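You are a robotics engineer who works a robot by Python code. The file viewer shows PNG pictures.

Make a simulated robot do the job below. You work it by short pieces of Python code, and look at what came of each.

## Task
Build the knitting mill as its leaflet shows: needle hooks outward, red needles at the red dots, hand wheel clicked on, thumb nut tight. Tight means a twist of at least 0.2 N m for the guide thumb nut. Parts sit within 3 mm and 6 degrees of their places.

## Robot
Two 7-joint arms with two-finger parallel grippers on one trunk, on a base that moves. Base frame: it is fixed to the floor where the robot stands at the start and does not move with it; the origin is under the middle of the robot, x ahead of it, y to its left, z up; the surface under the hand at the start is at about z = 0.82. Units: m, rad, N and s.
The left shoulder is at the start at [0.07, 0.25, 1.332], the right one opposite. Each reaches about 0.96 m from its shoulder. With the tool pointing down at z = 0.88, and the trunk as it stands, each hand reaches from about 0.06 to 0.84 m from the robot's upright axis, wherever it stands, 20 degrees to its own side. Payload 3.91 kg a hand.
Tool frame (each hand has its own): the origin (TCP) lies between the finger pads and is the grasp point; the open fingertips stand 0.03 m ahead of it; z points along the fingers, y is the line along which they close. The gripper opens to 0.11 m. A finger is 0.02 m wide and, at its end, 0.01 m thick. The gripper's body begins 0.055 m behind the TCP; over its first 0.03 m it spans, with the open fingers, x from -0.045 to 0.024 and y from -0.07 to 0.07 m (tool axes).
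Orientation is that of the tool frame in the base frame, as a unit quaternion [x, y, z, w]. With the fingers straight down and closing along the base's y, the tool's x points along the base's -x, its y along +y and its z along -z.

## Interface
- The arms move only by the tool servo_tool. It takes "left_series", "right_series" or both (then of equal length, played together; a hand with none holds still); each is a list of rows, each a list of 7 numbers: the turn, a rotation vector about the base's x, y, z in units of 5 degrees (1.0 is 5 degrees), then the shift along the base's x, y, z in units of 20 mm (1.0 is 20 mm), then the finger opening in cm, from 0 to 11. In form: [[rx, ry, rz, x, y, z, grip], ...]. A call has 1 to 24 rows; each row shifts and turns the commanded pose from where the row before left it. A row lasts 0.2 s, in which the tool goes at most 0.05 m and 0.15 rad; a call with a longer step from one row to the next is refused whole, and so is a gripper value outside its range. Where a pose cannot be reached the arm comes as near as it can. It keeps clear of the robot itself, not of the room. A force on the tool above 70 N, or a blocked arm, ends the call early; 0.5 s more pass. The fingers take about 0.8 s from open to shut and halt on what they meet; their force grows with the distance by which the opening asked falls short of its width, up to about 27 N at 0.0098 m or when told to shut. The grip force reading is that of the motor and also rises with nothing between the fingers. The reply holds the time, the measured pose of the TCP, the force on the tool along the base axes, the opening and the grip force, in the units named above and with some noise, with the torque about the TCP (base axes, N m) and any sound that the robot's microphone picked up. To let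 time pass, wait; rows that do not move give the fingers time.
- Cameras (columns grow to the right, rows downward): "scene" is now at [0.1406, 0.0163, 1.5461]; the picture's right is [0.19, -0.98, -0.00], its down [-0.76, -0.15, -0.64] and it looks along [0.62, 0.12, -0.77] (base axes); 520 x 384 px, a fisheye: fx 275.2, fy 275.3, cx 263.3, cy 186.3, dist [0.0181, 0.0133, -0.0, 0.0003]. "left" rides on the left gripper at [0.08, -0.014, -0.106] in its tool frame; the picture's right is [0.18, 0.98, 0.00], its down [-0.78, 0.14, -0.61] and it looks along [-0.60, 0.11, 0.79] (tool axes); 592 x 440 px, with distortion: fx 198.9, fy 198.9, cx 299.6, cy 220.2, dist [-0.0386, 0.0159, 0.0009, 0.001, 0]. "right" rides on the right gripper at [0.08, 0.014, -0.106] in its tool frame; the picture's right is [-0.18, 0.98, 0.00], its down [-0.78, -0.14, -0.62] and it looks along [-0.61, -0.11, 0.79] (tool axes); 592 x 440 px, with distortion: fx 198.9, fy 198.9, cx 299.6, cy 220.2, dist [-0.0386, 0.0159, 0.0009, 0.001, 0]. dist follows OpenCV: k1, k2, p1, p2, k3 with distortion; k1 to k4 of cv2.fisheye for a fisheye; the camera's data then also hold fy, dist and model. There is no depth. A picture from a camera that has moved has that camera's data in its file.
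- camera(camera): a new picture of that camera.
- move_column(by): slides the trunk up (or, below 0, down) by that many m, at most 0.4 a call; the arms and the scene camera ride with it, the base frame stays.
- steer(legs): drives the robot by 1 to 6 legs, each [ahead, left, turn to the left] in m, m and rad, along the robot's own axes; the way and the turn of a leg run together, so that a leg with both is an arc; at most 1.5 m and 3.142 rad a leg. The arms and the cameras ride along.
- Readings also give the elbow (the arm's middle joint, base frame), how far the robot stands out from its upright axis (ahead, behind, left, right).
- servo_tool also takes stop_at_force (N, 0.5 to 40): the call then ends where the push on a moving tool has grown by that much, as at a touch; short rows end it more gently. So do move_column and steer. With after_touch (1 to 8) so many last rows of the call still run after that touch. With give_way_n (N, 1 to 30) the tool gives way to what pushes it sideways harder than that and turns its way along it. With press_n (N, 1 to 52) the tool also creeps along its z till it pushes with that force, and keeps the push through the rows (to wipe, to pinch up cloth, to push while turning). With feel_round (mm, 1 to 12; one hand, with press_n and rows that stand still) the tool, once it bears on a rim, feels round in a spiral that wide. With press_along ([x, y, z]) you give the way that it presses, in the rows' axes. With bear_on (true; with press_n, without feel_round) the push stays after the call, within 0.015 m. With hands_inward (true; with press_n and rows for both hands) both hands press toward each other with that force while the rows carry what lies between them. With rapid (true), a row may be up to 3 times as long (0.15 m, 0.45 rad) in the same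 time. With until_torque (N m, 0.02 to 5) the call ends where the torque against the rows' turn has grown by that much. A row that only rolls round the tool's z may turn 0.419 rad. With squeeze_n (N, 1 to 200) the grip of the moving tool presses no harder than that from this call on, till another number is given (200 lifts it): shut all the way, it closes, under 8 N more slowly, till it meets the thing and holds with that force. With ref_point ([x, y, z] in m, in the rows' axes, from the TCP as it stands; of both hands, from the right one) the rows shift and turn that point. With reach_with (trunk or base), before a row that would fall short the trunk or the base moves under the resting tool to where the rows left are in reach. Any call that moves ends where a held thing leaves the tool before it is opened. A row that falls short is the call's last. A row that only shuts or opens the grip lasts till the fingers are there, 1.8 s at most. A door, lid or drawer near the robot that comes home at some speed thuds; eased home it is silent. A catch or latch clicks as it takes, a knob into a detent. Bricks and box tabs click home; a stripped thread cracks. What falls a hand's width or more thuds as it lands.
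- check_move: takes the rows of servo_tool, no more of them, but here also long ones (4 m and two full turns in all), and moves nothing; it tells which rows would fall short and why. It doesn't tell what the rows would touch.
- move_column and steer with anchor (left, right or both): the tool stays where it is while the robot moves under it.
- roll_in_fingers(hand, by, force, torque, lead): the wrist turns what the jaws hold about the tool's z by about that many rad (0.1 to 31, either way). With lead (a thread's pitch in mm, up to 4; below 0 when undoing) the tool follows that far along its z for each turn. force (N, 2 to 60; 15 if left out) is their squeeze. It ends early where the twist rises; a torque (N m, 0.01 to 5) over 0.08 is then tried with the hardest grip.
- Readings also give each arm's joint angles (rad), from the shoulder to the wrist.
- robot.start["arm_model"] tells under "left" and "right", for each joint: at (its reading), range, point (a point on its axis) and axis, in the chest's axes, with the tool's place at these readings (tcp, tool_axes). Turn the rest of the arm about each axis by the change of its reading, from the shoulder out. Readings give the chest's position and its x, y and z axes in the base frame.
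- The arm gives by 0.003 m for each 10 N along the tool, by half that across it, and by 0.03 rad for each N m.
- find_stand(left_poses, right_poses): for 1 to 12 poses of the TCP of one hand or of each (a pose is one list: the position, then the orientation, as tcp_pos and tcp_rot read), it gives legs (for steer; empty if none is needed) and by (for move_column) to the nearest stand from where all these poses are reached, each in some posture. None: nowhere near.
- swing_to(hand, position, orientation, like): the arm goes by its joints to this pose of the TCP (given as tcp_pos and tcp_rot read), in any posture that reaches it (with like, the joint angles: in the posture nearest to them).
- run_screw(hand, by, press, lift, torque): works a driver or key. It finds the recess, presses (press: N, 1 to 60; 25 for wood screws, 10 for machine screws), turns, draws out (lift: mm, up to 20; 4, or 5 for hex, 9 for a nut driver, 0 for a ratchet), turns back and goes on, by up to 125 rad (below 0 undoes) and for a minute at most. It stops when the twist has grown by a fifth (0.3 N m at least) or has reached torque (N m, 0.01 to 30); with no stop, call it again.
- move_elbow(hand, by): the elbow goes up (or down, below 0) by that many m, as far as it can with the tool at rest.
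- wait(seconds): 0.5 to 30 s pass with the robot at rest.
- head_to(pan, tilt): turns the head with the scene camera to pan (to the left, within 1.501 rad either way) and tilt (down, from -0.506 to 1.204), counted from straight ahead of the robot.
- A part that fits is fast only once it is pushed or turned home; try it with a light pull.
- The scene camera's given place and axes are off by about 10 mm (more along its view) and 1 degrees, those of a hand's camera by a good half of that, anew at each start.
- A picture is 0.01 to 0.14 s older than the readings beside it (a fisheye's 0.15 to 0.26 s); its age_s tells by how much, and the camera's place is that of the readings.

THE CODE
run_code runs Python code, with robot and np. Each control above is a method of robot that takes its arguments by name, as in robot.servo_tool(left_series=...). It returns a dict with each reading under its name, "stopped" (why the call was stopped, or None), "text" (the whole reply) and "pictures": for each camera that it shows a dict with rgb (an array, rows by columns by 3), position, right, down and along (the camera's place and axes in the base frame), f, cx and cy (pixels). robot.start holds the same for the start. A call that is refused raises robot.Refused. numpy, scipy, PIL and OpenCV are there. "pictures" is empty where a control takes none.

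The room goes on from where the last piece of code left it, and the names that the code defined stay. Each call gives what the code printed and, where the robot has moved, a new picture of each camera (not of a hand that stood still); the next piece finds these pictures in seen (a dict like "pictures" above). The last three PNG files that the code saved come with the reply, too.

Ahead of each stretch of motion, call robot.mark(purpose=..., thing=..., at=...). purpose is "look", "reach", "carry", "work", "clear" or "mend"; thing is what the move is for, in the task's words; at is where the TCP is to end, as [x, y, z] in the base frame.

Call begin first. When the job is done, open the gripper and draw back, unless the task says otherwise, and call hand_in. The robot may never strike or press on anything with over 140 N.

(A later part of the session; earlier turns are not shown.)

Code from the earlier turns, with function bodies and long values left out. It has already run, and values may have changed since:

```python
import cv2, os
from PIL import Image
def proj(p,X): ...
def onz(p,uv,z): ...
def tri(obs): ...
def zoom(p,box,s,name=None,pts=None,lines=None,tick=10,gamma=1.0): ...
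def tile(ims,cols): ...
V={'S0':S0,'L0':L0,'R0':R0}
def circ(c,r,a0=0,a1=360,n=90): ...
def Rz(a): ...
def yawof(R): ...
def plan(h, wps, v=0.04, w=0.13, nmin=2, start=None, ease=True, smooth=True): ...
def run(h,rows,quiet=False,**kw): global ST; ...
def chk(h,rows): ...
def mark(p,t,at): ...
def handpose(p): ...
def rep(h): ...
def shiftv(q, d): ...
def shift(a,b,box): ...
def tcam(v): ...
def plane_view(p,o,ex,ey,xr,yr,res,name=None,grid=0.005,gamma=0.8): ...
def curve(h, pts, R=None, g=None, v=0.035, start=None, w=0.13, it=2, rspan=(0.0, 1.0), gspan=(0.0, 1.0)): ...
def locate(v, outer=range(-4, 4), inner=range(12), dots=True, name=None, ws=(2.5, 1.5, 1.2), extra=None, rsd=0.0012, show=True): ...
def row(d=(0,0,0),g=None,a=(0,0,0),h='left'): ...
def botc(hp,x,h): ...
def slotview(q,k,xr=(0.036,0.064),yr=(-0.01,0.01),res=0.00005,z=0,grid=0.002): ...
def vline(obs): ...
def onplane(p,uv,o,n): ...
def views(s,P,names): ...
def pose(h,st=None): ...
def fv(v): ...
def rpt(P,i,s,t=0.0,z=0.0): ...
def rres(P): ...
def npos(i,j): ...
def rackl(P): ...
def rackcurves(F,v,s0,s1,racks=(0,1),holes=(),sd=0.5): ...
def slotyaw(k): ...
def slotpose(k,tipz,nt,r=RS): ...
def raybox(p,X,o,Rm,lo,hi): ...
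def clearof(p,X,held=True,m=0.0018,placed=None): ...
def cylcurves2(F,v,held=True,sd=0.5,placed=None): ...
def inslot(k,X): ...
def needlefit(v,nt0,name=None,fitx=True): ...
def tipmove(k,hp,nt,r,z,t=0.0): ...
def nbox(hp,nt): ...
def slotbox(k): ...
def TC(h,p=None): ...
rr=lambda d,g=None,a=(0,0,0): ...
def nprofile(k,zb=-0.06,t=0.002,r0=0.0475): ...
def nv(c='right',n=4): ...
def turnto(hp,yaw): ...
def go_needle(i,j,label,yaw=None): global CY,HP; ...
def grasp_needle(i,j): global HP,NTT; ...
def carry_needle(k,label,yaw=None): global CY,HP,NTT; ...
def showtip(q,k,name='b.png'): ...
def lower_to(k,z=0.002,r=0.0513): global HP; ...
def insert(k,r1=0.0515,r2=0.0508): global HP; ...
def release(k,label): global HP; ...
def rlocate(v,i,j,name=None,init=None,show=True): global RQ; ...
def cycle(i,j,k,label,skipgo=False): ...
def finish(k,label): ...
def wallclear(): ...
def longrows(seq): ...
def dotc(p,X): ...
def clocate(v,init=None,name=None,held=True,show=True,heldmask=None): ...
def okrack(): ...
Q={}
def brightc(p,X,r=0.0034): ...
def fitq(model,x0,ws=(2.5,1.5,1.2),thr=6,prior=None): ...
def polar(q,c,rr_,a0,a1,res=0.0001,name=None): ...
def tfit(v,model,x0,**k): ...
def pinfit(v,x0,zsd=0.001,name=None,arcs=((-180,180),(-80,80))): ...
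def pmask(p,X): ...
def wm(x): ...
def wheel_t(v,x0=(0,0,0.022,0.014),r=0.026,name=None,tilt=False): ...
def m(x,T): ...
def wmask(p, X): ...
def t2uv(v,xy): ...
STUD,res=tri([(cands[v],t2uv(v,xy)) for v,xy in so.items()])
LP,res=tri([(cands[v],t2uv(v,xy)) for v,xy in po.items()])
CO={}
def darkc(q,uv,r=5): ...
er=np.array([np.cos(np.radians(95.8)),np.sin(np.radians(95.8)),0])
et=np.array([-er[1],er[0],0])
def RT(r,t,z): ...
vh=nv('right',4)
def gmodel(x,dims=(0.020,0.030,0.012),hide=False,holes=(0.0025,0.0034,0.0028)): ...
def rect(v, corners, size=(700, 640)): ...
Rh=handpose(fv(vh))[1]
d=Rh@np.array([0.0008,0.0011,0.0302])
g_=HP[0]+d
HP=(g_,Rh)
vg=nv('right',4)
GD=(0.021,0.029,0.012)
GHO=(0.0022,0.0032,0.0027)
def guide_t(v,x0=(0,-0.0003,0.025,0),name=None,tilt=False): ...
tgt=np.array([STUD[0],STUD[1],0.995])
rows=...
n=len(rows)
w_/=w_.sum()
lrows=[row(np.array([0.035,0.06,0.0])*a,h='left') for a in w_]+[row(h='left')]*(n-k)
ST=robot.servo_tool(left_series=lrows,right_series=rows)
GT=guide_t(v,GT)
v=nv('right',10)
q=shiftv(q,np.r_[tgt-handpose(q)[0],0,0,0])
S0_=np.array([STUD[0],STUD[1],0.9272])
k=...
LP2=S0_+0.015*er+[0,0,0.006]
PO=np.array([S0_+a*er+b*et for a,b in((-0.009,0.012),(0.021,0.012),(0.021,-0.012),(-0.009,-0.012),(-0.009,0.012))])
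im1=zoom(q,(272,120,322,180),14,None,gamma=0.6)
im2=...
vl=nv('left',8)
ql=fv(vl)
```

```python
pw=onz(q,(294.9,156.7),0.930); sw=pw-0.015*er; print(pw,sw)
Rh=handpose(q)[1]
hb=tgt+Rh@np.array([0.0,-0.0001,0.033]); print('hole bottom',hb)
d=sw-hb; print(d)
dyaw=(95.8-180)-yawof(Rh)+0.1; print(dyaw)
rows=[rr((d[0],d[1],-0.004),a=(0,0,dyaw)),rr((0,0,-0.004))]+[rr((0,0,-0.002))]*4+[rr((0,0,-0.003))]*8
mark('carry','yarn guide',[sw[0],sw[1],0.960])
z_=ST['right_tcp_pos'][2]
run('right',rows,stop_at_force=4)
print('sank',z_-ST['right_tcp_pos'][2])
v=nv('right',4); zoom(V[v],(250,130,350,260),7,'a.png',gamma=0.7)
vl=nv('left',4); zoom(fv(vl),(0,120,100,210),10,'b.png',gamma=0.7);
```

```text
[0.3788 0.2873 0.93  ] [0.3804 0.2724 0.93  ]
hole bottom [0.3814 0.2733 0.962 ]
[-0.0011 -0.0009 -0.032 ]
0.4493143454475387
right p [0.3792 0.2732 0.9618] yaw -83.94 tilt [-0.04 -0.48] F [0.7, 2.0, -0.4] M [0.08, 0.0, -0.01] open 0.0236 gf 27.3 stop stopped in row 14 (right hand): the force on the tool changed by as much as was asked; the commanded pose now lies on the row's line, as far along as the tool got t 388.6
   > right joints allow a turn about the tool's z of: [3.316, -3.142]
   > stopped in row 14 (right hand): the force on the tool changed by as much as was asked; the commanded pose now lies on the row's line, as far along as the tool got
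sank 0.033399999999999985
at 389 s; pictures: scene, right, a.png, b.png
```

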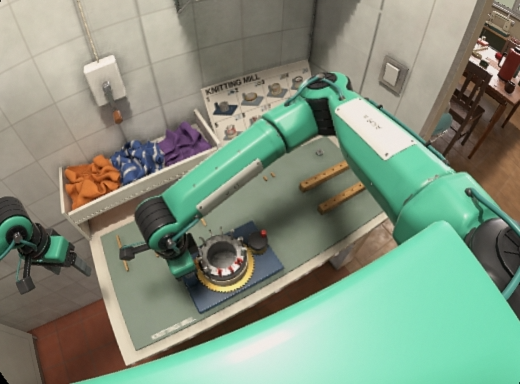

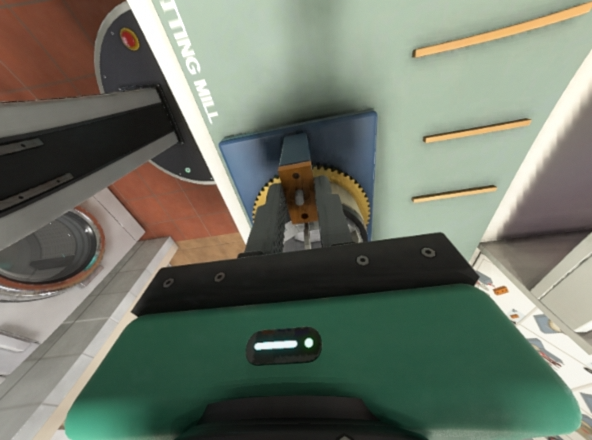

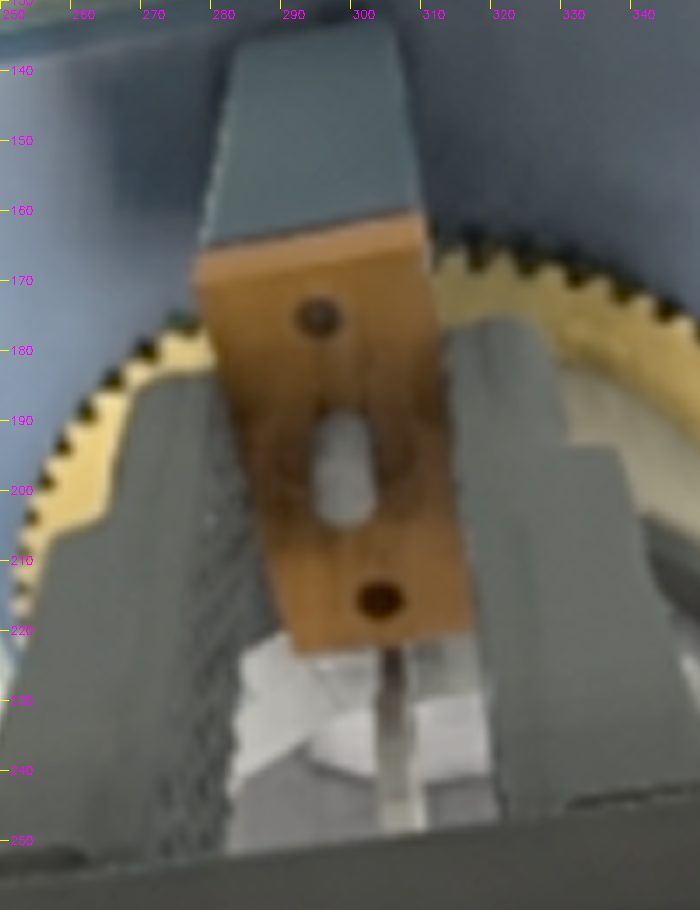

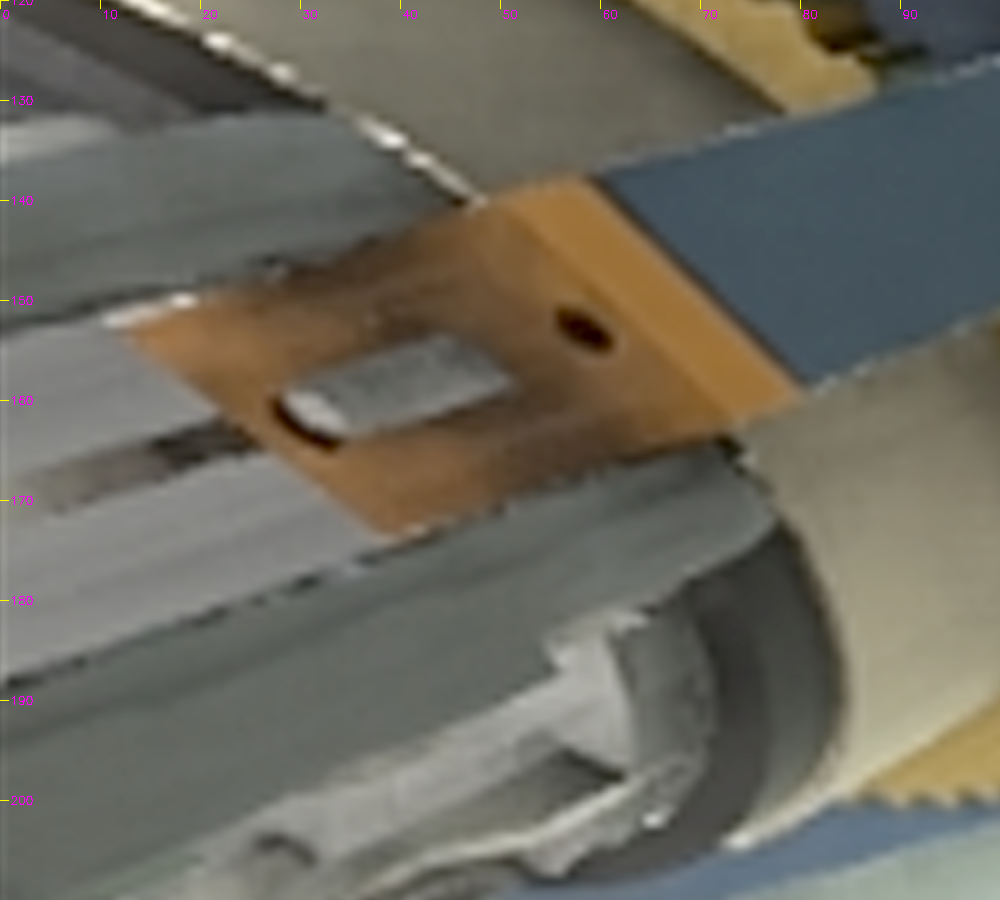

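```python
mark('work','yarn guide',[sw[0],sw[1],0.960])
z_=ST['right_tcp_pos'][2]; vl0=vl; v0=v
run('right',[rr((0,0,-0.0009))]*4+[rr((0,0,0))]*2,stop_at_force=10)
print('sank',z_-ST['right_tcp_pos'][2])
v=nv('right',4); zoom(V[v],(250,130,350,260),7,'a.png',gamma=0.7)
vl=nv('left',4); zoom(fv(vl),(0,120,100,210),10,'b.png',gamma=0.7);
print(shift(V[vl0],V[vl],(52,140,72,162)),shift(V[v0],V[v],(288,168,304,184)),shift(V[v0],V[v],(270,128,320,155)))
```

```text
right p [0.3796 0.2728 0.9615] yaw -83.97 tilt [ 0.1  -0.25] F [-0.34, 0.87, 9.35] M [0.0, 0.06, 0.03] open 0.0236 gf 27.2 stop stopped in row 6 (right hand): the force on the tool changed by as much as was asked; the commanded pose now lies on the row's line, as far along as the tool got t 390.3
   > right joints allow a turn about the tool's z of: [3.316, -3.142]
   > stopped in row 6 (right hand): the force on the tool changed by as much as was asked; the commanded pose now lies on the row's line, as far along as the tool got
sank 0.0
[0.8795 0.187 ] [-0.0043  0.3643] [0.0868 0.3968]
at 390 s; pictures: scene, a.png, b.png
```

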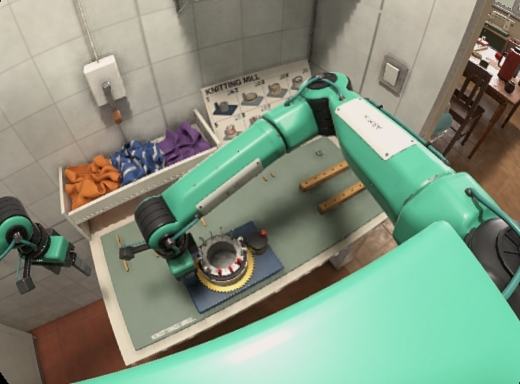

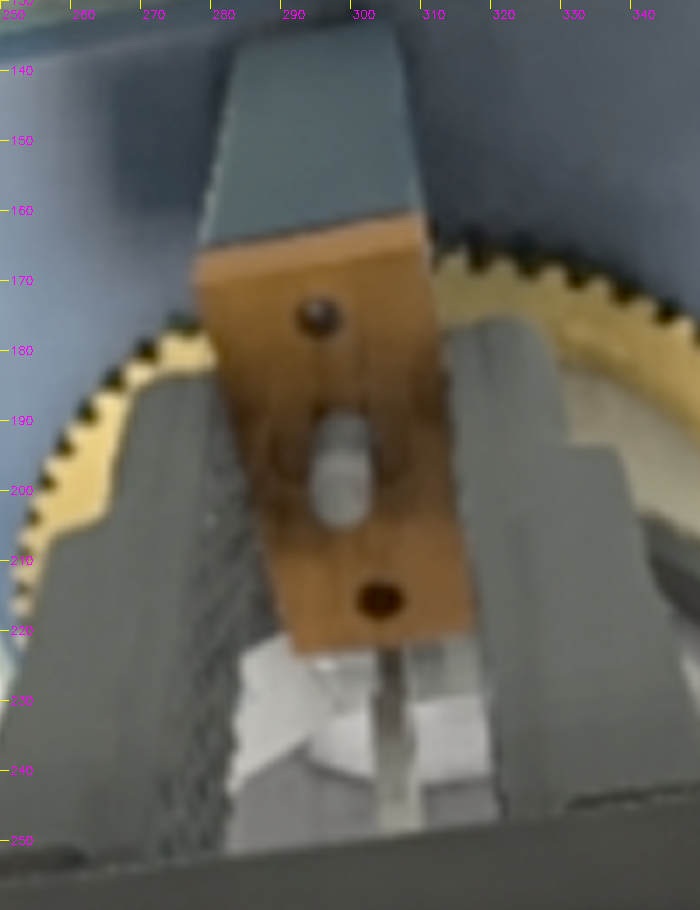

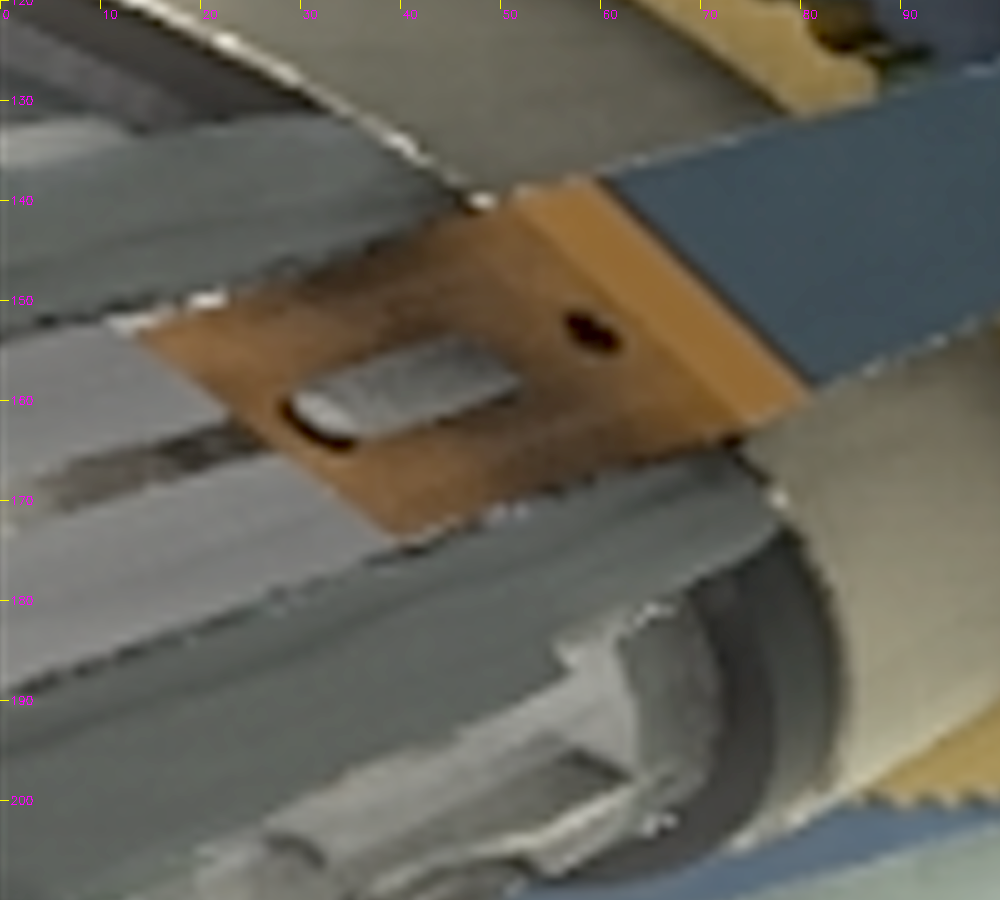

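```python
T=tcam('R93'); print('open',T['open'])
for name,uv in dict(in_tip=(327,173.5),out_tip=(340.5,173.5),out_up=(347.5,190.5),step=(354,191),far=(372,238)).items():
    print(name,onplane(T,uv,np.array([0.01,0,0]),np.array([1.,0,0])) if True else None)
zoom(T,(315,160,395,250),10,'a.png',gamma=0.7)
n0=np.array([0.650,-0.283,0.84]); ims=[]; nc={}
for v in ('R30','R31','R36','R37','R42','R43','R66','R67','R60','R61','R48','R78'):
    q=fv(v); nc[v]=q; uv=proj(q,n0); h=25
    im=zoom(q,(int(uv[0])-h,int(uv[1])-h,int(uv[0])+h,int(uv[1])+h),7,gamma=1.0); cv2.putText(im,v,(270,340),0,0.7,(255,255,0),2); ims.append(im)
Image.fromarray(tile(ims,4)).save('b.png')
q=fv('L12'); zoom(q,(35,215,125,280),12,'c.png');
```

```text
open 0.0442
in_tip [0.01   0.0226 0.03  ]
out_tip [0.01   0.0319 0.0264]
out_up [0.01   0.0322 0.0018]
step [0.01   0.0359 0.    ]
far [ 0.01    0.0349 -0.0417]
at 390 s; pictures: a.png, b.png, c.png
```

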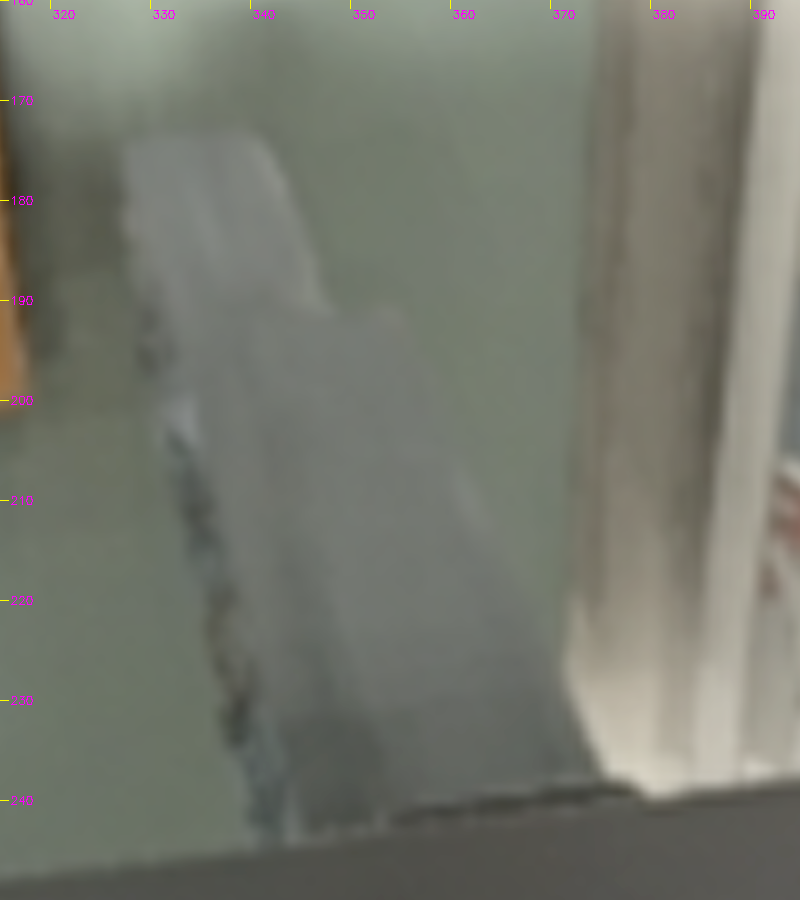

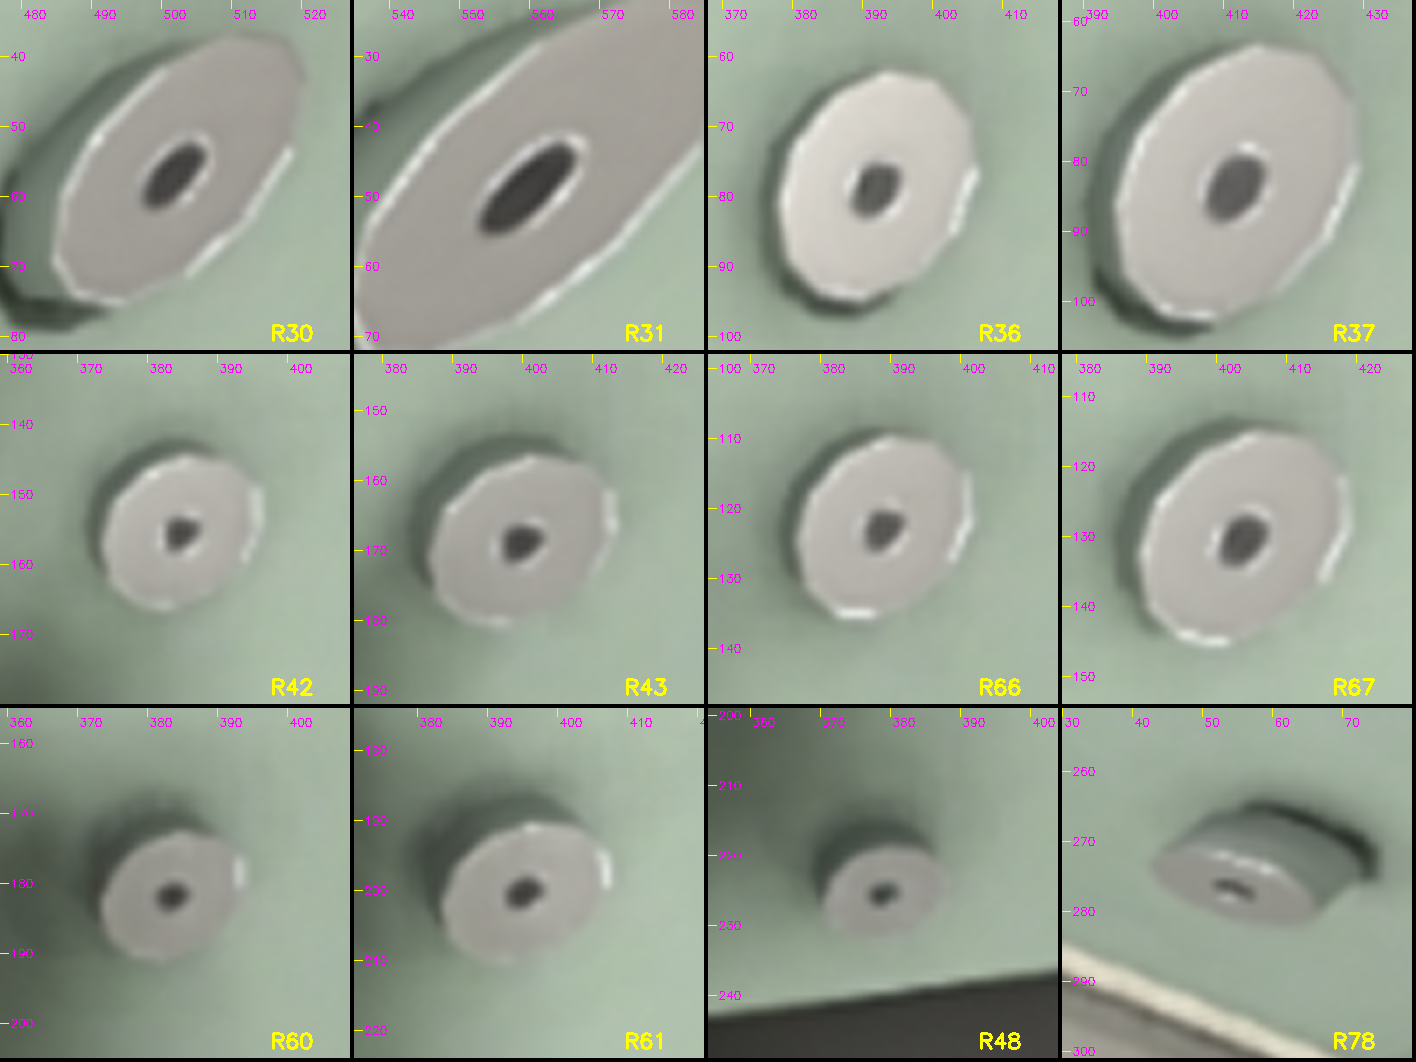

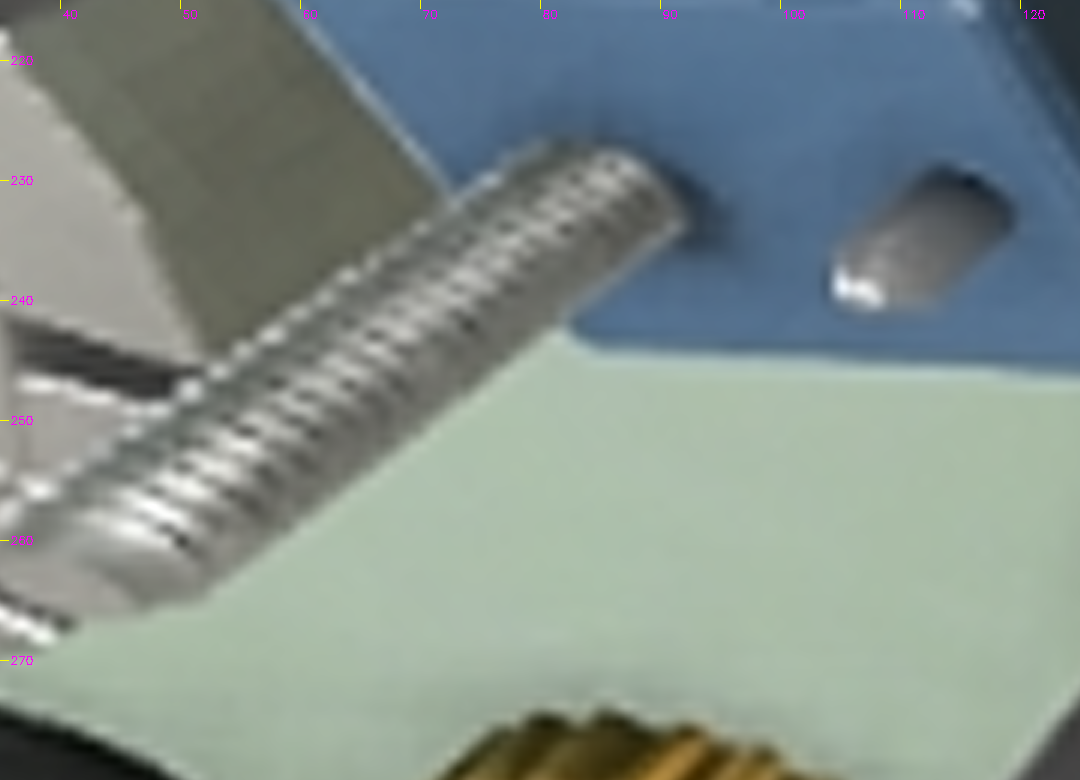

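```python
hole={'R30':(502,57),'R31':(559.8,49),'R36':(392,79),'R37':(412,83.7),'R42':(385,155.6),'R43':(399.8,169),'R66':(389,123),'R67':(404,130.5),'R60':(383.7,181.8),'R61':(395.2,200.3),'R48':(379,225.6),'R78':(54.5,277)}
NUT,res=tri([(nc[v],uv) for v,uv in hole.items()]); print(NUT,res)
def poly12(c,ap,a0,N=12,n=4,sel=None):
    out=[]
    for k in range(N):
        a=a0+2*np.pi*k/N; nrm=np.array([np.cos(a),np.sin(a),0]); t=np.array([-nrm[1],nrm[0],0]); h=ap*np.tan(np.pi/N)*0.65
        out.append(np.array([np.array(c)+ap*nrm+s*t for s in np.linspace(-h,h,n)]))
    return out
ims=[]
for v in ('R36','R37','R67','R30'):
    q=nc[v]; c=onz(q,hole[v],NUT[2])
    im=plane_view(q,c,(0,-1,0),(-1,0,0),(-0.02,0.02),(-0.02,0.02),0.00008,gamma=1.0); ims.append(im)
Image.fromarray(tile(ims,2)).save('a.png')
for v,top,bot in (('R78',(56,272),(60.5,265.5)),('R30',(489.5,52),(482.5,53.5))):
    q=nc[v]; X=onz(q,top,NUT[2]); print(v,X,[np.round(proj(q,X-[0,0,t]),1) for t in(0.008,0.01,0.012,0.014)])
```

```text
[ 0.6489 -0.2833  0.8413] [array([-0.3,  1.5]), array([ 0.7, -1.2]), array([ 1. , -0.5]), array([ 0.2, -0.3]), array([-1.2,  0.2]), array([ 0.8, -0.5]), array([-0.3,  0.8]), array([-1. ,  0.3]), array([ 0.4, -0.1]), array([ 0.6, -0.2]), array([ 0.4, -0.3]), array([-1. , -0.4])]
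R78 [ 0.6425 -0.269   0.8413] [array([ 61.7, 267.3]), array([ 63.1, 266.2]), array([ 64.4, 265.1]), array([ 65.8, 264. ])]
R30 [ 0.6354 -0.2775  0.8413] [array([482.9,  52.7]), array([481.3,  52.8]), array([479.7,  53. ]), array([478.2,  53.1])]
at 390 s; pictures: a.png
```

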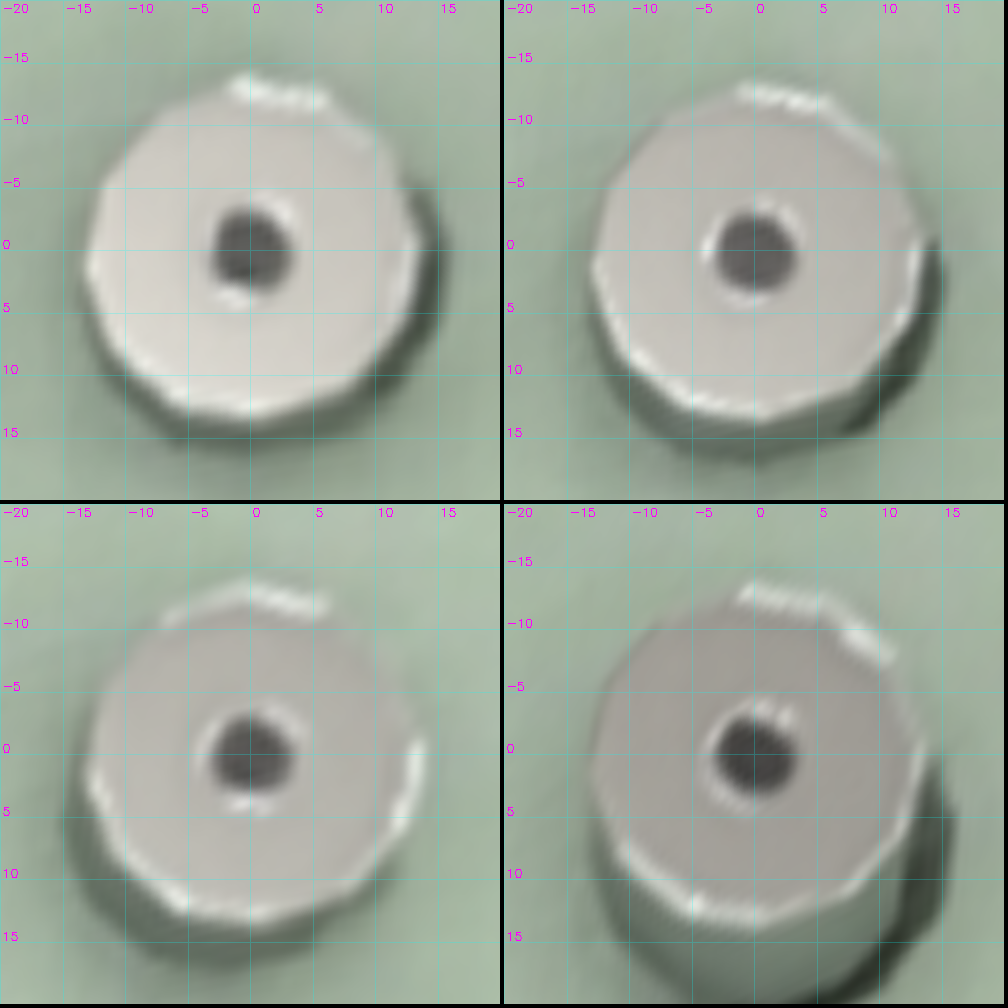

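```python
SW=np.array([sw[0],sw[1],0.949])
Rh=handpose(fv(v))[1]
mark('clear','yarn guide',[sw[0],sw[1],1.0])
run('right',[rr((0,0,0.003),g=0),rr((0,0,0),g=3.4)],quiet=True)
HP=(np.array([sw[0],sw[1],0.961]),Rh)
tgt=np.array([NUT[0],NUT[1],0.898])
rows=curve('right',[np.array([sw[0],sw[1],1.015]),np.array([0.52,0.16,1.005]),np.array([0.635,-0.22,0.94]),tgt],R=turnto(HP,-69.2),g=4.6,start=HP,rspan=(0.2,0.9),gspan=(0.15,0.9),v=0.04)
print(len(rows)); chk('right',rows)
mark('reach','thumb nut',[tgt[0],tgt[1],0.866])
run('right',rows); CY=-69.2
vh=nv('right',6); print(vh, handpose(fv(vh))[0])
zoom(V[vh],(260,135,340,215),11,'a.png',gamma=0.8)
vl=nv('left',4); zoom(fv(vl),(0,110,130,220),8,'b.png',gamma=0.7);
```

```text
19
every row is in reach
right p [ 0.6481 -0.2844  0.9021] yaw -68.96 tilt [ 0.26 -0.46] F [0.2, 0.4, -0.4] M [0.05, 0.02, -0.02] open 0.045 gf 0.1 stop None t 395.9
   > right joints allow a turn about the tool's z of: [4.887, -1.047]
R103 [ 0.6481 -0.2844  0.9021]
at 396 s; pictures: scene, right, a.png, b.png
```

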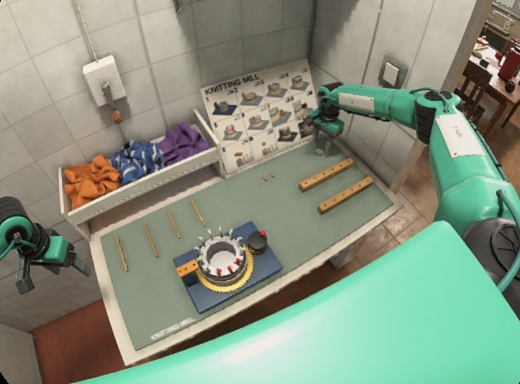

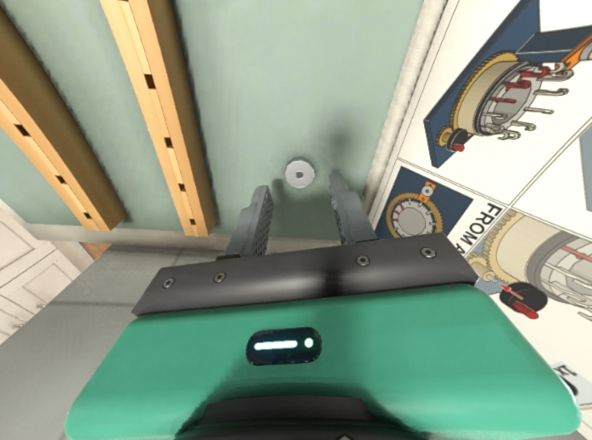

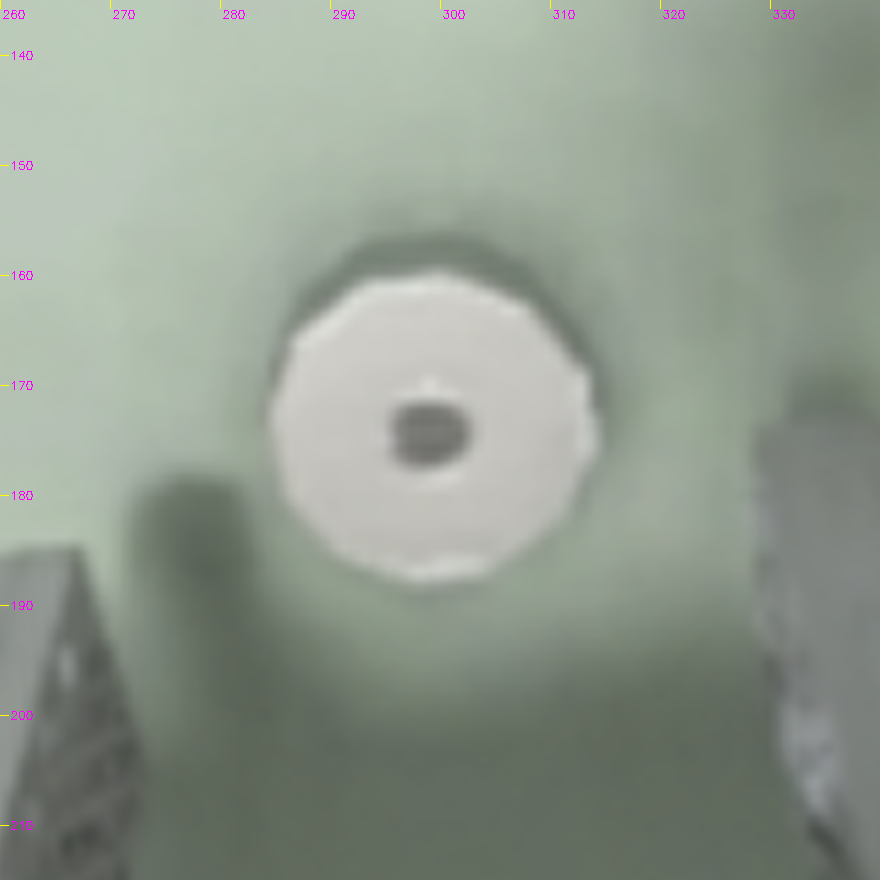

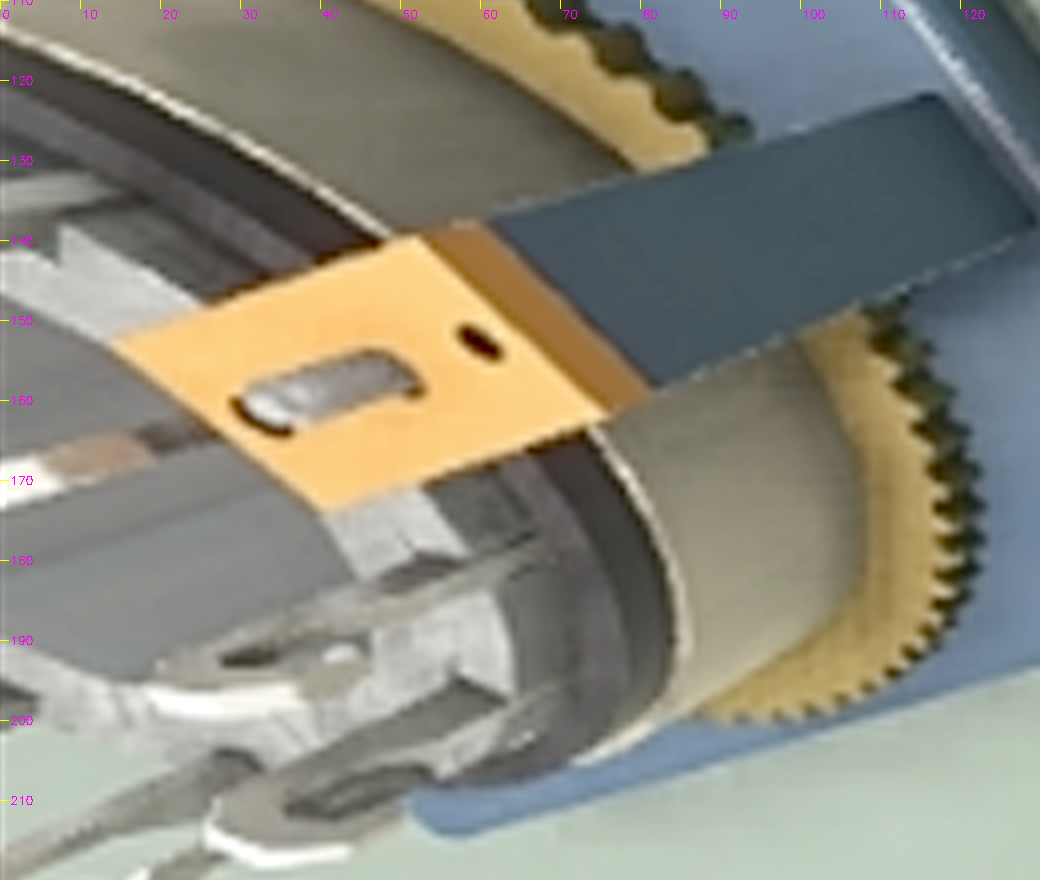

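```python
def nmodel(x,ap=0.013,hr=0.003,hide=False):
    E=poly12(x[:3],ap,x[3]); M=[(e,) for k,e in enumerate(E) if not(hide and k in(2,3,4,8,9,10))]
    M.append((circ(x[:3],hr,n=17),)); return M
T=tcam(vh); print(onz(T,(299.1,174.4),0.058))
for ap in (0.0128,0.013,0.0132):
    xn=tfit(vh,lambda x,T:nmodel(x,ap=ap,hr=x[4]),[0,0,0.058,0,0.003],ws=(2,1.5,1.2))
xn=tfit(vh,lambda x,T:nmodel(x,hr=x[4]),[0,0,0.058,0,0.003],ws=(2,1.5,1.2))
print('thickness test',[np.round(proj(T,np.array([xn[0]+0.013,xn[1],xn[2]+t])),1) for t in(0,0.008,0.010,0.012)])
zoom(T,(275,150,325,195),18,'a.png',lines=[k[0] for k in nmodel(xn,hr=xn[4])]+poly12(xn[:3]+[0,0,0.01],0.013,xn[3]),gamma=0.8);
# joint estimate with the earlier world views
print(tri([(nc[k],uv) for k,uv in hole.items() if k in('R37','R43','R67','R61','R31')]+[(fv(vh),(299.1,174.4))]))
```

```text
[ 0.0001 -0.0003  0.058 ]
[ 0.0013 -0.      0.0552  0.0334  0.003 ] med 0.2 n 65
[ 0.0001 -0.0003  0.0577  0.0333  0.0031] med 0.2 n 65
[-0.001  -0.0005  0.0602  0.0329  0.0031] med 0.2 n 65
[ 0.0001 -0.0003  0.0577  0.0333  0.0031] med 0.2 n 65
thickness test [array([296.3, 160.6]), array([296.4, 157.2]), array([296.5, 156.4]), array([296.5, 155.6])]
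(array([ 0.6484, -0.2837,  0.8421]), [array([ 0.6, -0.6]), array([-0.1,  0.4]), array([0.5, 0.1]), array([-1.3,  0.9]), array([0.3, 0.4]), array([ 0.3, -1.4])])
at 396 s; pictures: a.png
```

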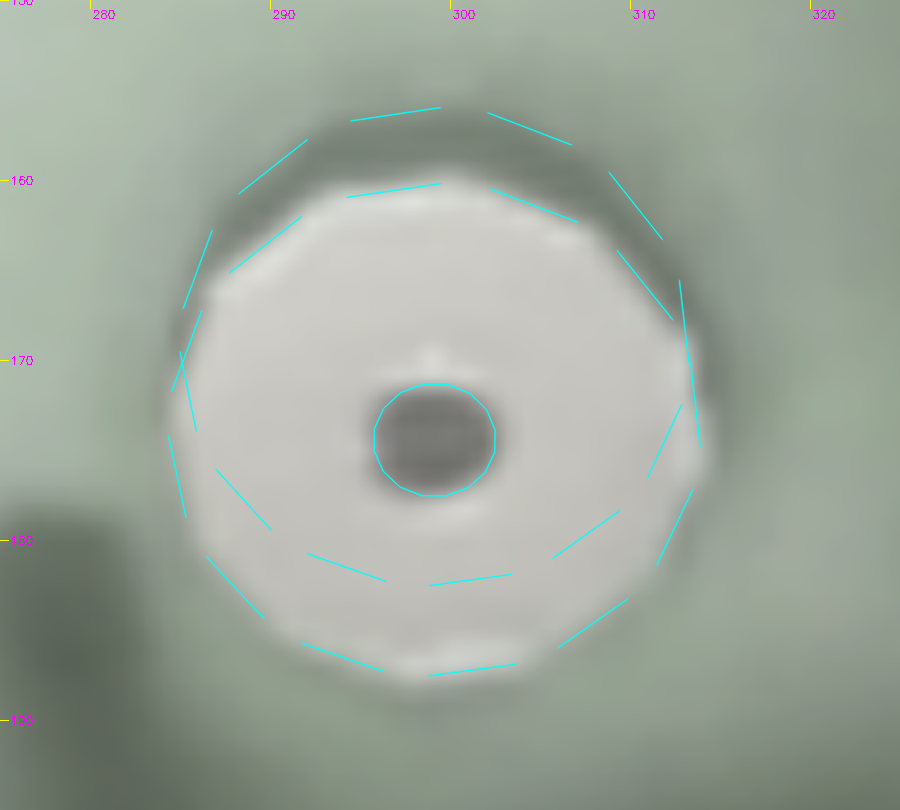

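```python
Rh=handpose(fv(vh))[1]; HP=(tgt.copy(),Rh)
d=Rh@np.array([0.0001,0.0,0.0340]); g_=HP[0]+d
rows=plan('right',[(g_,Rz(-1.5)@Rh,3.6)],v=0.011,start=HP)
run('right',rows); HP=(g_,Rz(-1.5)@Rh); CY=-70.7
vd=nv('right',6); T=tcam(vd)
xd=tfit(vd,lambda x,T:nmodel(x,hr=x[4]),[0,-0.0003,0.0237,0,0.003],ws=(2,1.5,1.2))
zoom(T,(265,160,335,225),13,'a.png',lines=[k[0] for k in nmodel(xd,hr=xd[4])]+poly12(xd[:3]+[0,0,0.01],0.013,xd[3])[:2],gamma=0.8);
```

```text
right p [ 0.6498 -0.2826  0.867 ] yaw -70.20 tilt [ 0.31 -0.55] F [0.4, -0.2, 0.9] M [0.04, 0.03, -0.01] open 0.0364 gf 0.0 stop None t 397.3
   > right joints allow a turn about the tool's z of: [4.887, -1.047]
[ 0.0004 -0.0001  0.0229  0.0143  0.003 ] med 0.11 n 65
at 397 s; pictures: scene, right, a.png
```

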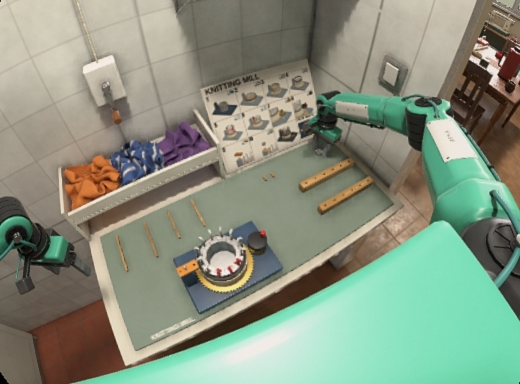

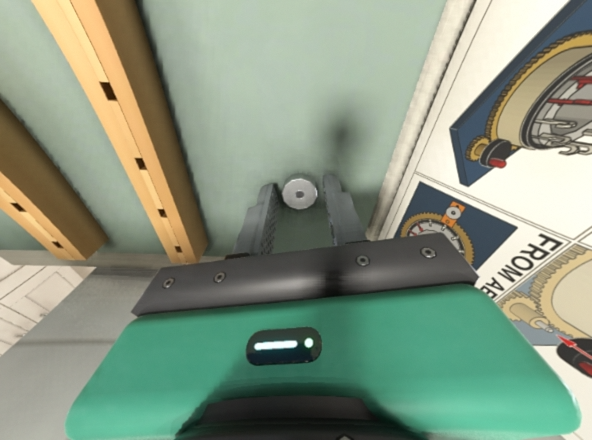

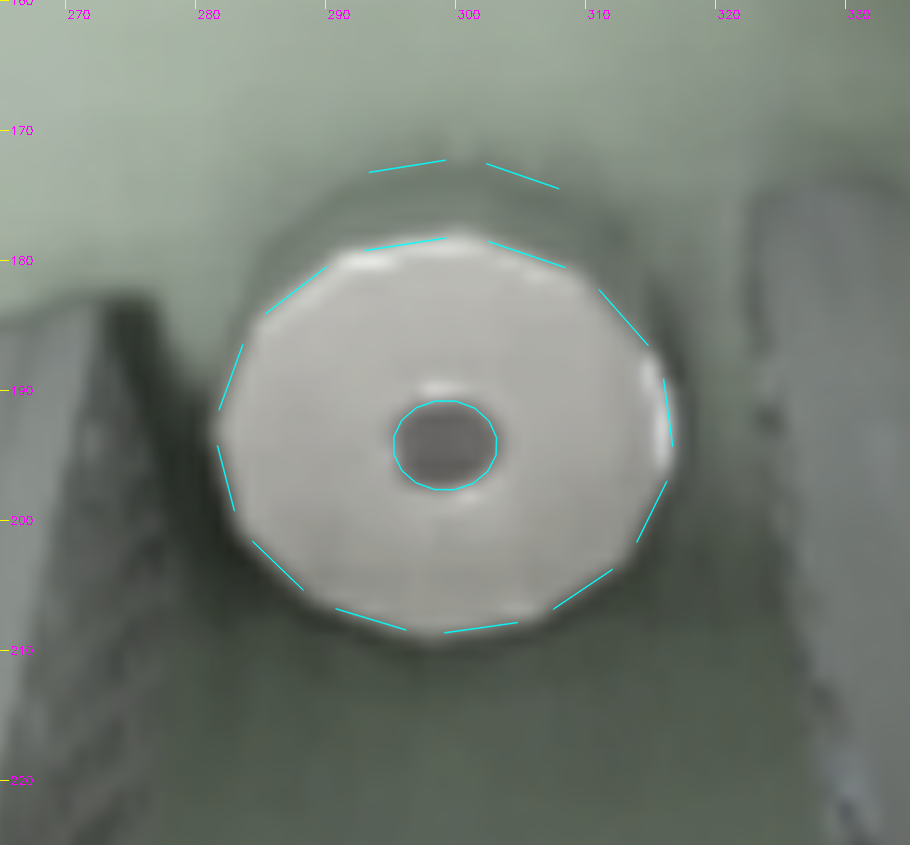

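```python
run('right',[rr((0,0,0.0012),g=3.1),rr((0,0,0),g=0)])
HP=(HP[0]+np.array([0,0,0.0012]),HP[1])
vg=nv('right',6)
xg=tfit(vg,lambda x,T:nmodel(x,hide=True),[0,-0.0003,0.024,0],ws=(2,1.5,1.2))
tgt=np.array([SW[0],SW[1],1.012])
rows=curve('right',[np.array([0.645,-0.275,0.94]),np.array([0.56,0.05,1.01]),np.array([0.47,0.25,1.02]),tgt],R=turnto(HP,75.8),start=HP,rspan=(0.22,0.97),v=0.04,w=0.14)
print(len(rows)); 
r=robot.check_move(right_series=rows[:24]); print(r['text'])
```

```text
right p [ 0.6491 -0.2828  0.8698] yaw -70.22 tilt [ 0.38 -0.46] F [0.1, -0.2, 0.5] M [-0.01, 0.01, -0.02] open 0.0259 gf 27.2 stop None t 398.0
   > right joints allow a turn about the tool's z of: [4.887, -1.047]
[0.0008 0.0002 0.0226 0.0196] med 0.1 n 41
25
every row is in reach
at 398 s; pictures: scene, right
```

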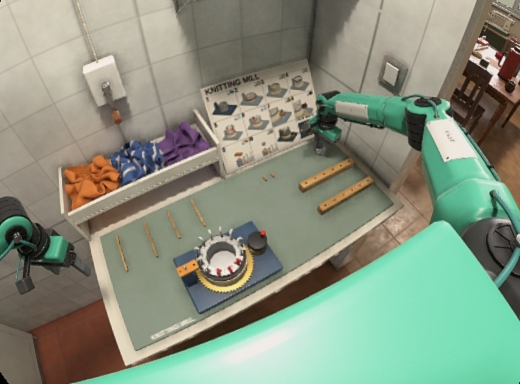

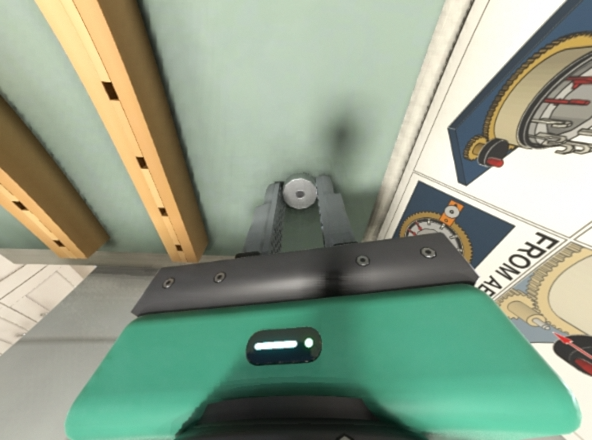

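```python
rows=curve('right',[np.array([0.645,-0.275,0.94]),np.array([0.56,0.05,1.01]),np.array([0.47,0.25,1.02]),tgt],R=turnto(HP,75.8),start=HP,rspan=(0.18,0.99),v=0.042,w=0.142)
print(len(rows)); r=robot.check_move(right_series=rows); print(r['text'])
if len(rows)<=24 and 'every row' in r['text']:
    mark('carry','thumb nut',[tgt[0],tgt[1],0.981])
    run('right',rows); CY=75.8
    v=nv('right',8); vq=v; print(v)
    def nmask(p,X):
        hp=handpose(p); c=hp[0]+hp[1]@np.array([0,0,0.027]); return np.linalg.norm(proj(p,X)-proj(p,c),axis=-1)>24
    HP,q=clocate(v,tgt,'b.png',held=False,heldmask=nmask); Q[v]=q
    xg=tfit(v,lambda x,T:nmodel(x,hide=True),xg,ws=(2,1.5,1.2))
    GO_=np.array([[STUD[0],STUD[1],0.9352]]*5)+np.array([a*er+b*et for a,b in((-0.029,0.012),(0.021,0.012),(0.021,-0.012),(-0.029,-0.012),(-0.029,0.012))])
    zoom(q,(260,120,340,220),10,'a.png',lines=[GO_,circ(STUD,0.003),circ([STUD[0],STUD[1],0.9352],0.003),circ(np.array([STUD[0],STUD[1],0.9352])-0.022*er,0.0027)],gamma=0.8)
```

```text
23
every row is in reach
right p [0.3791 0.2731 1.0149] yaw 75.89 tilt [-0.04  0.27] F [-0.3, 0.2, -0.9] M [0.01, -0.01, 0.0] open 0.0259 gf 26.8 stop None t 403.6
   > right joints allow a turn about the tool's z of: [5.934, -0.349]
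R107
R107 hand [0.3811 0.2721 1.0168] yaw 75.65 [-0.04  0.27] d [ 2.  -1.   1.9  0.  -0.  -4.3] +- [0.35 0.17 0.33] b [-0.05] med 0.23 85 dots 2
[-0.0007 -0.0002  0.0253  0.0154] med 0.11 n 35
at 404 s; pictures: scene, right, b.png, a.png
```

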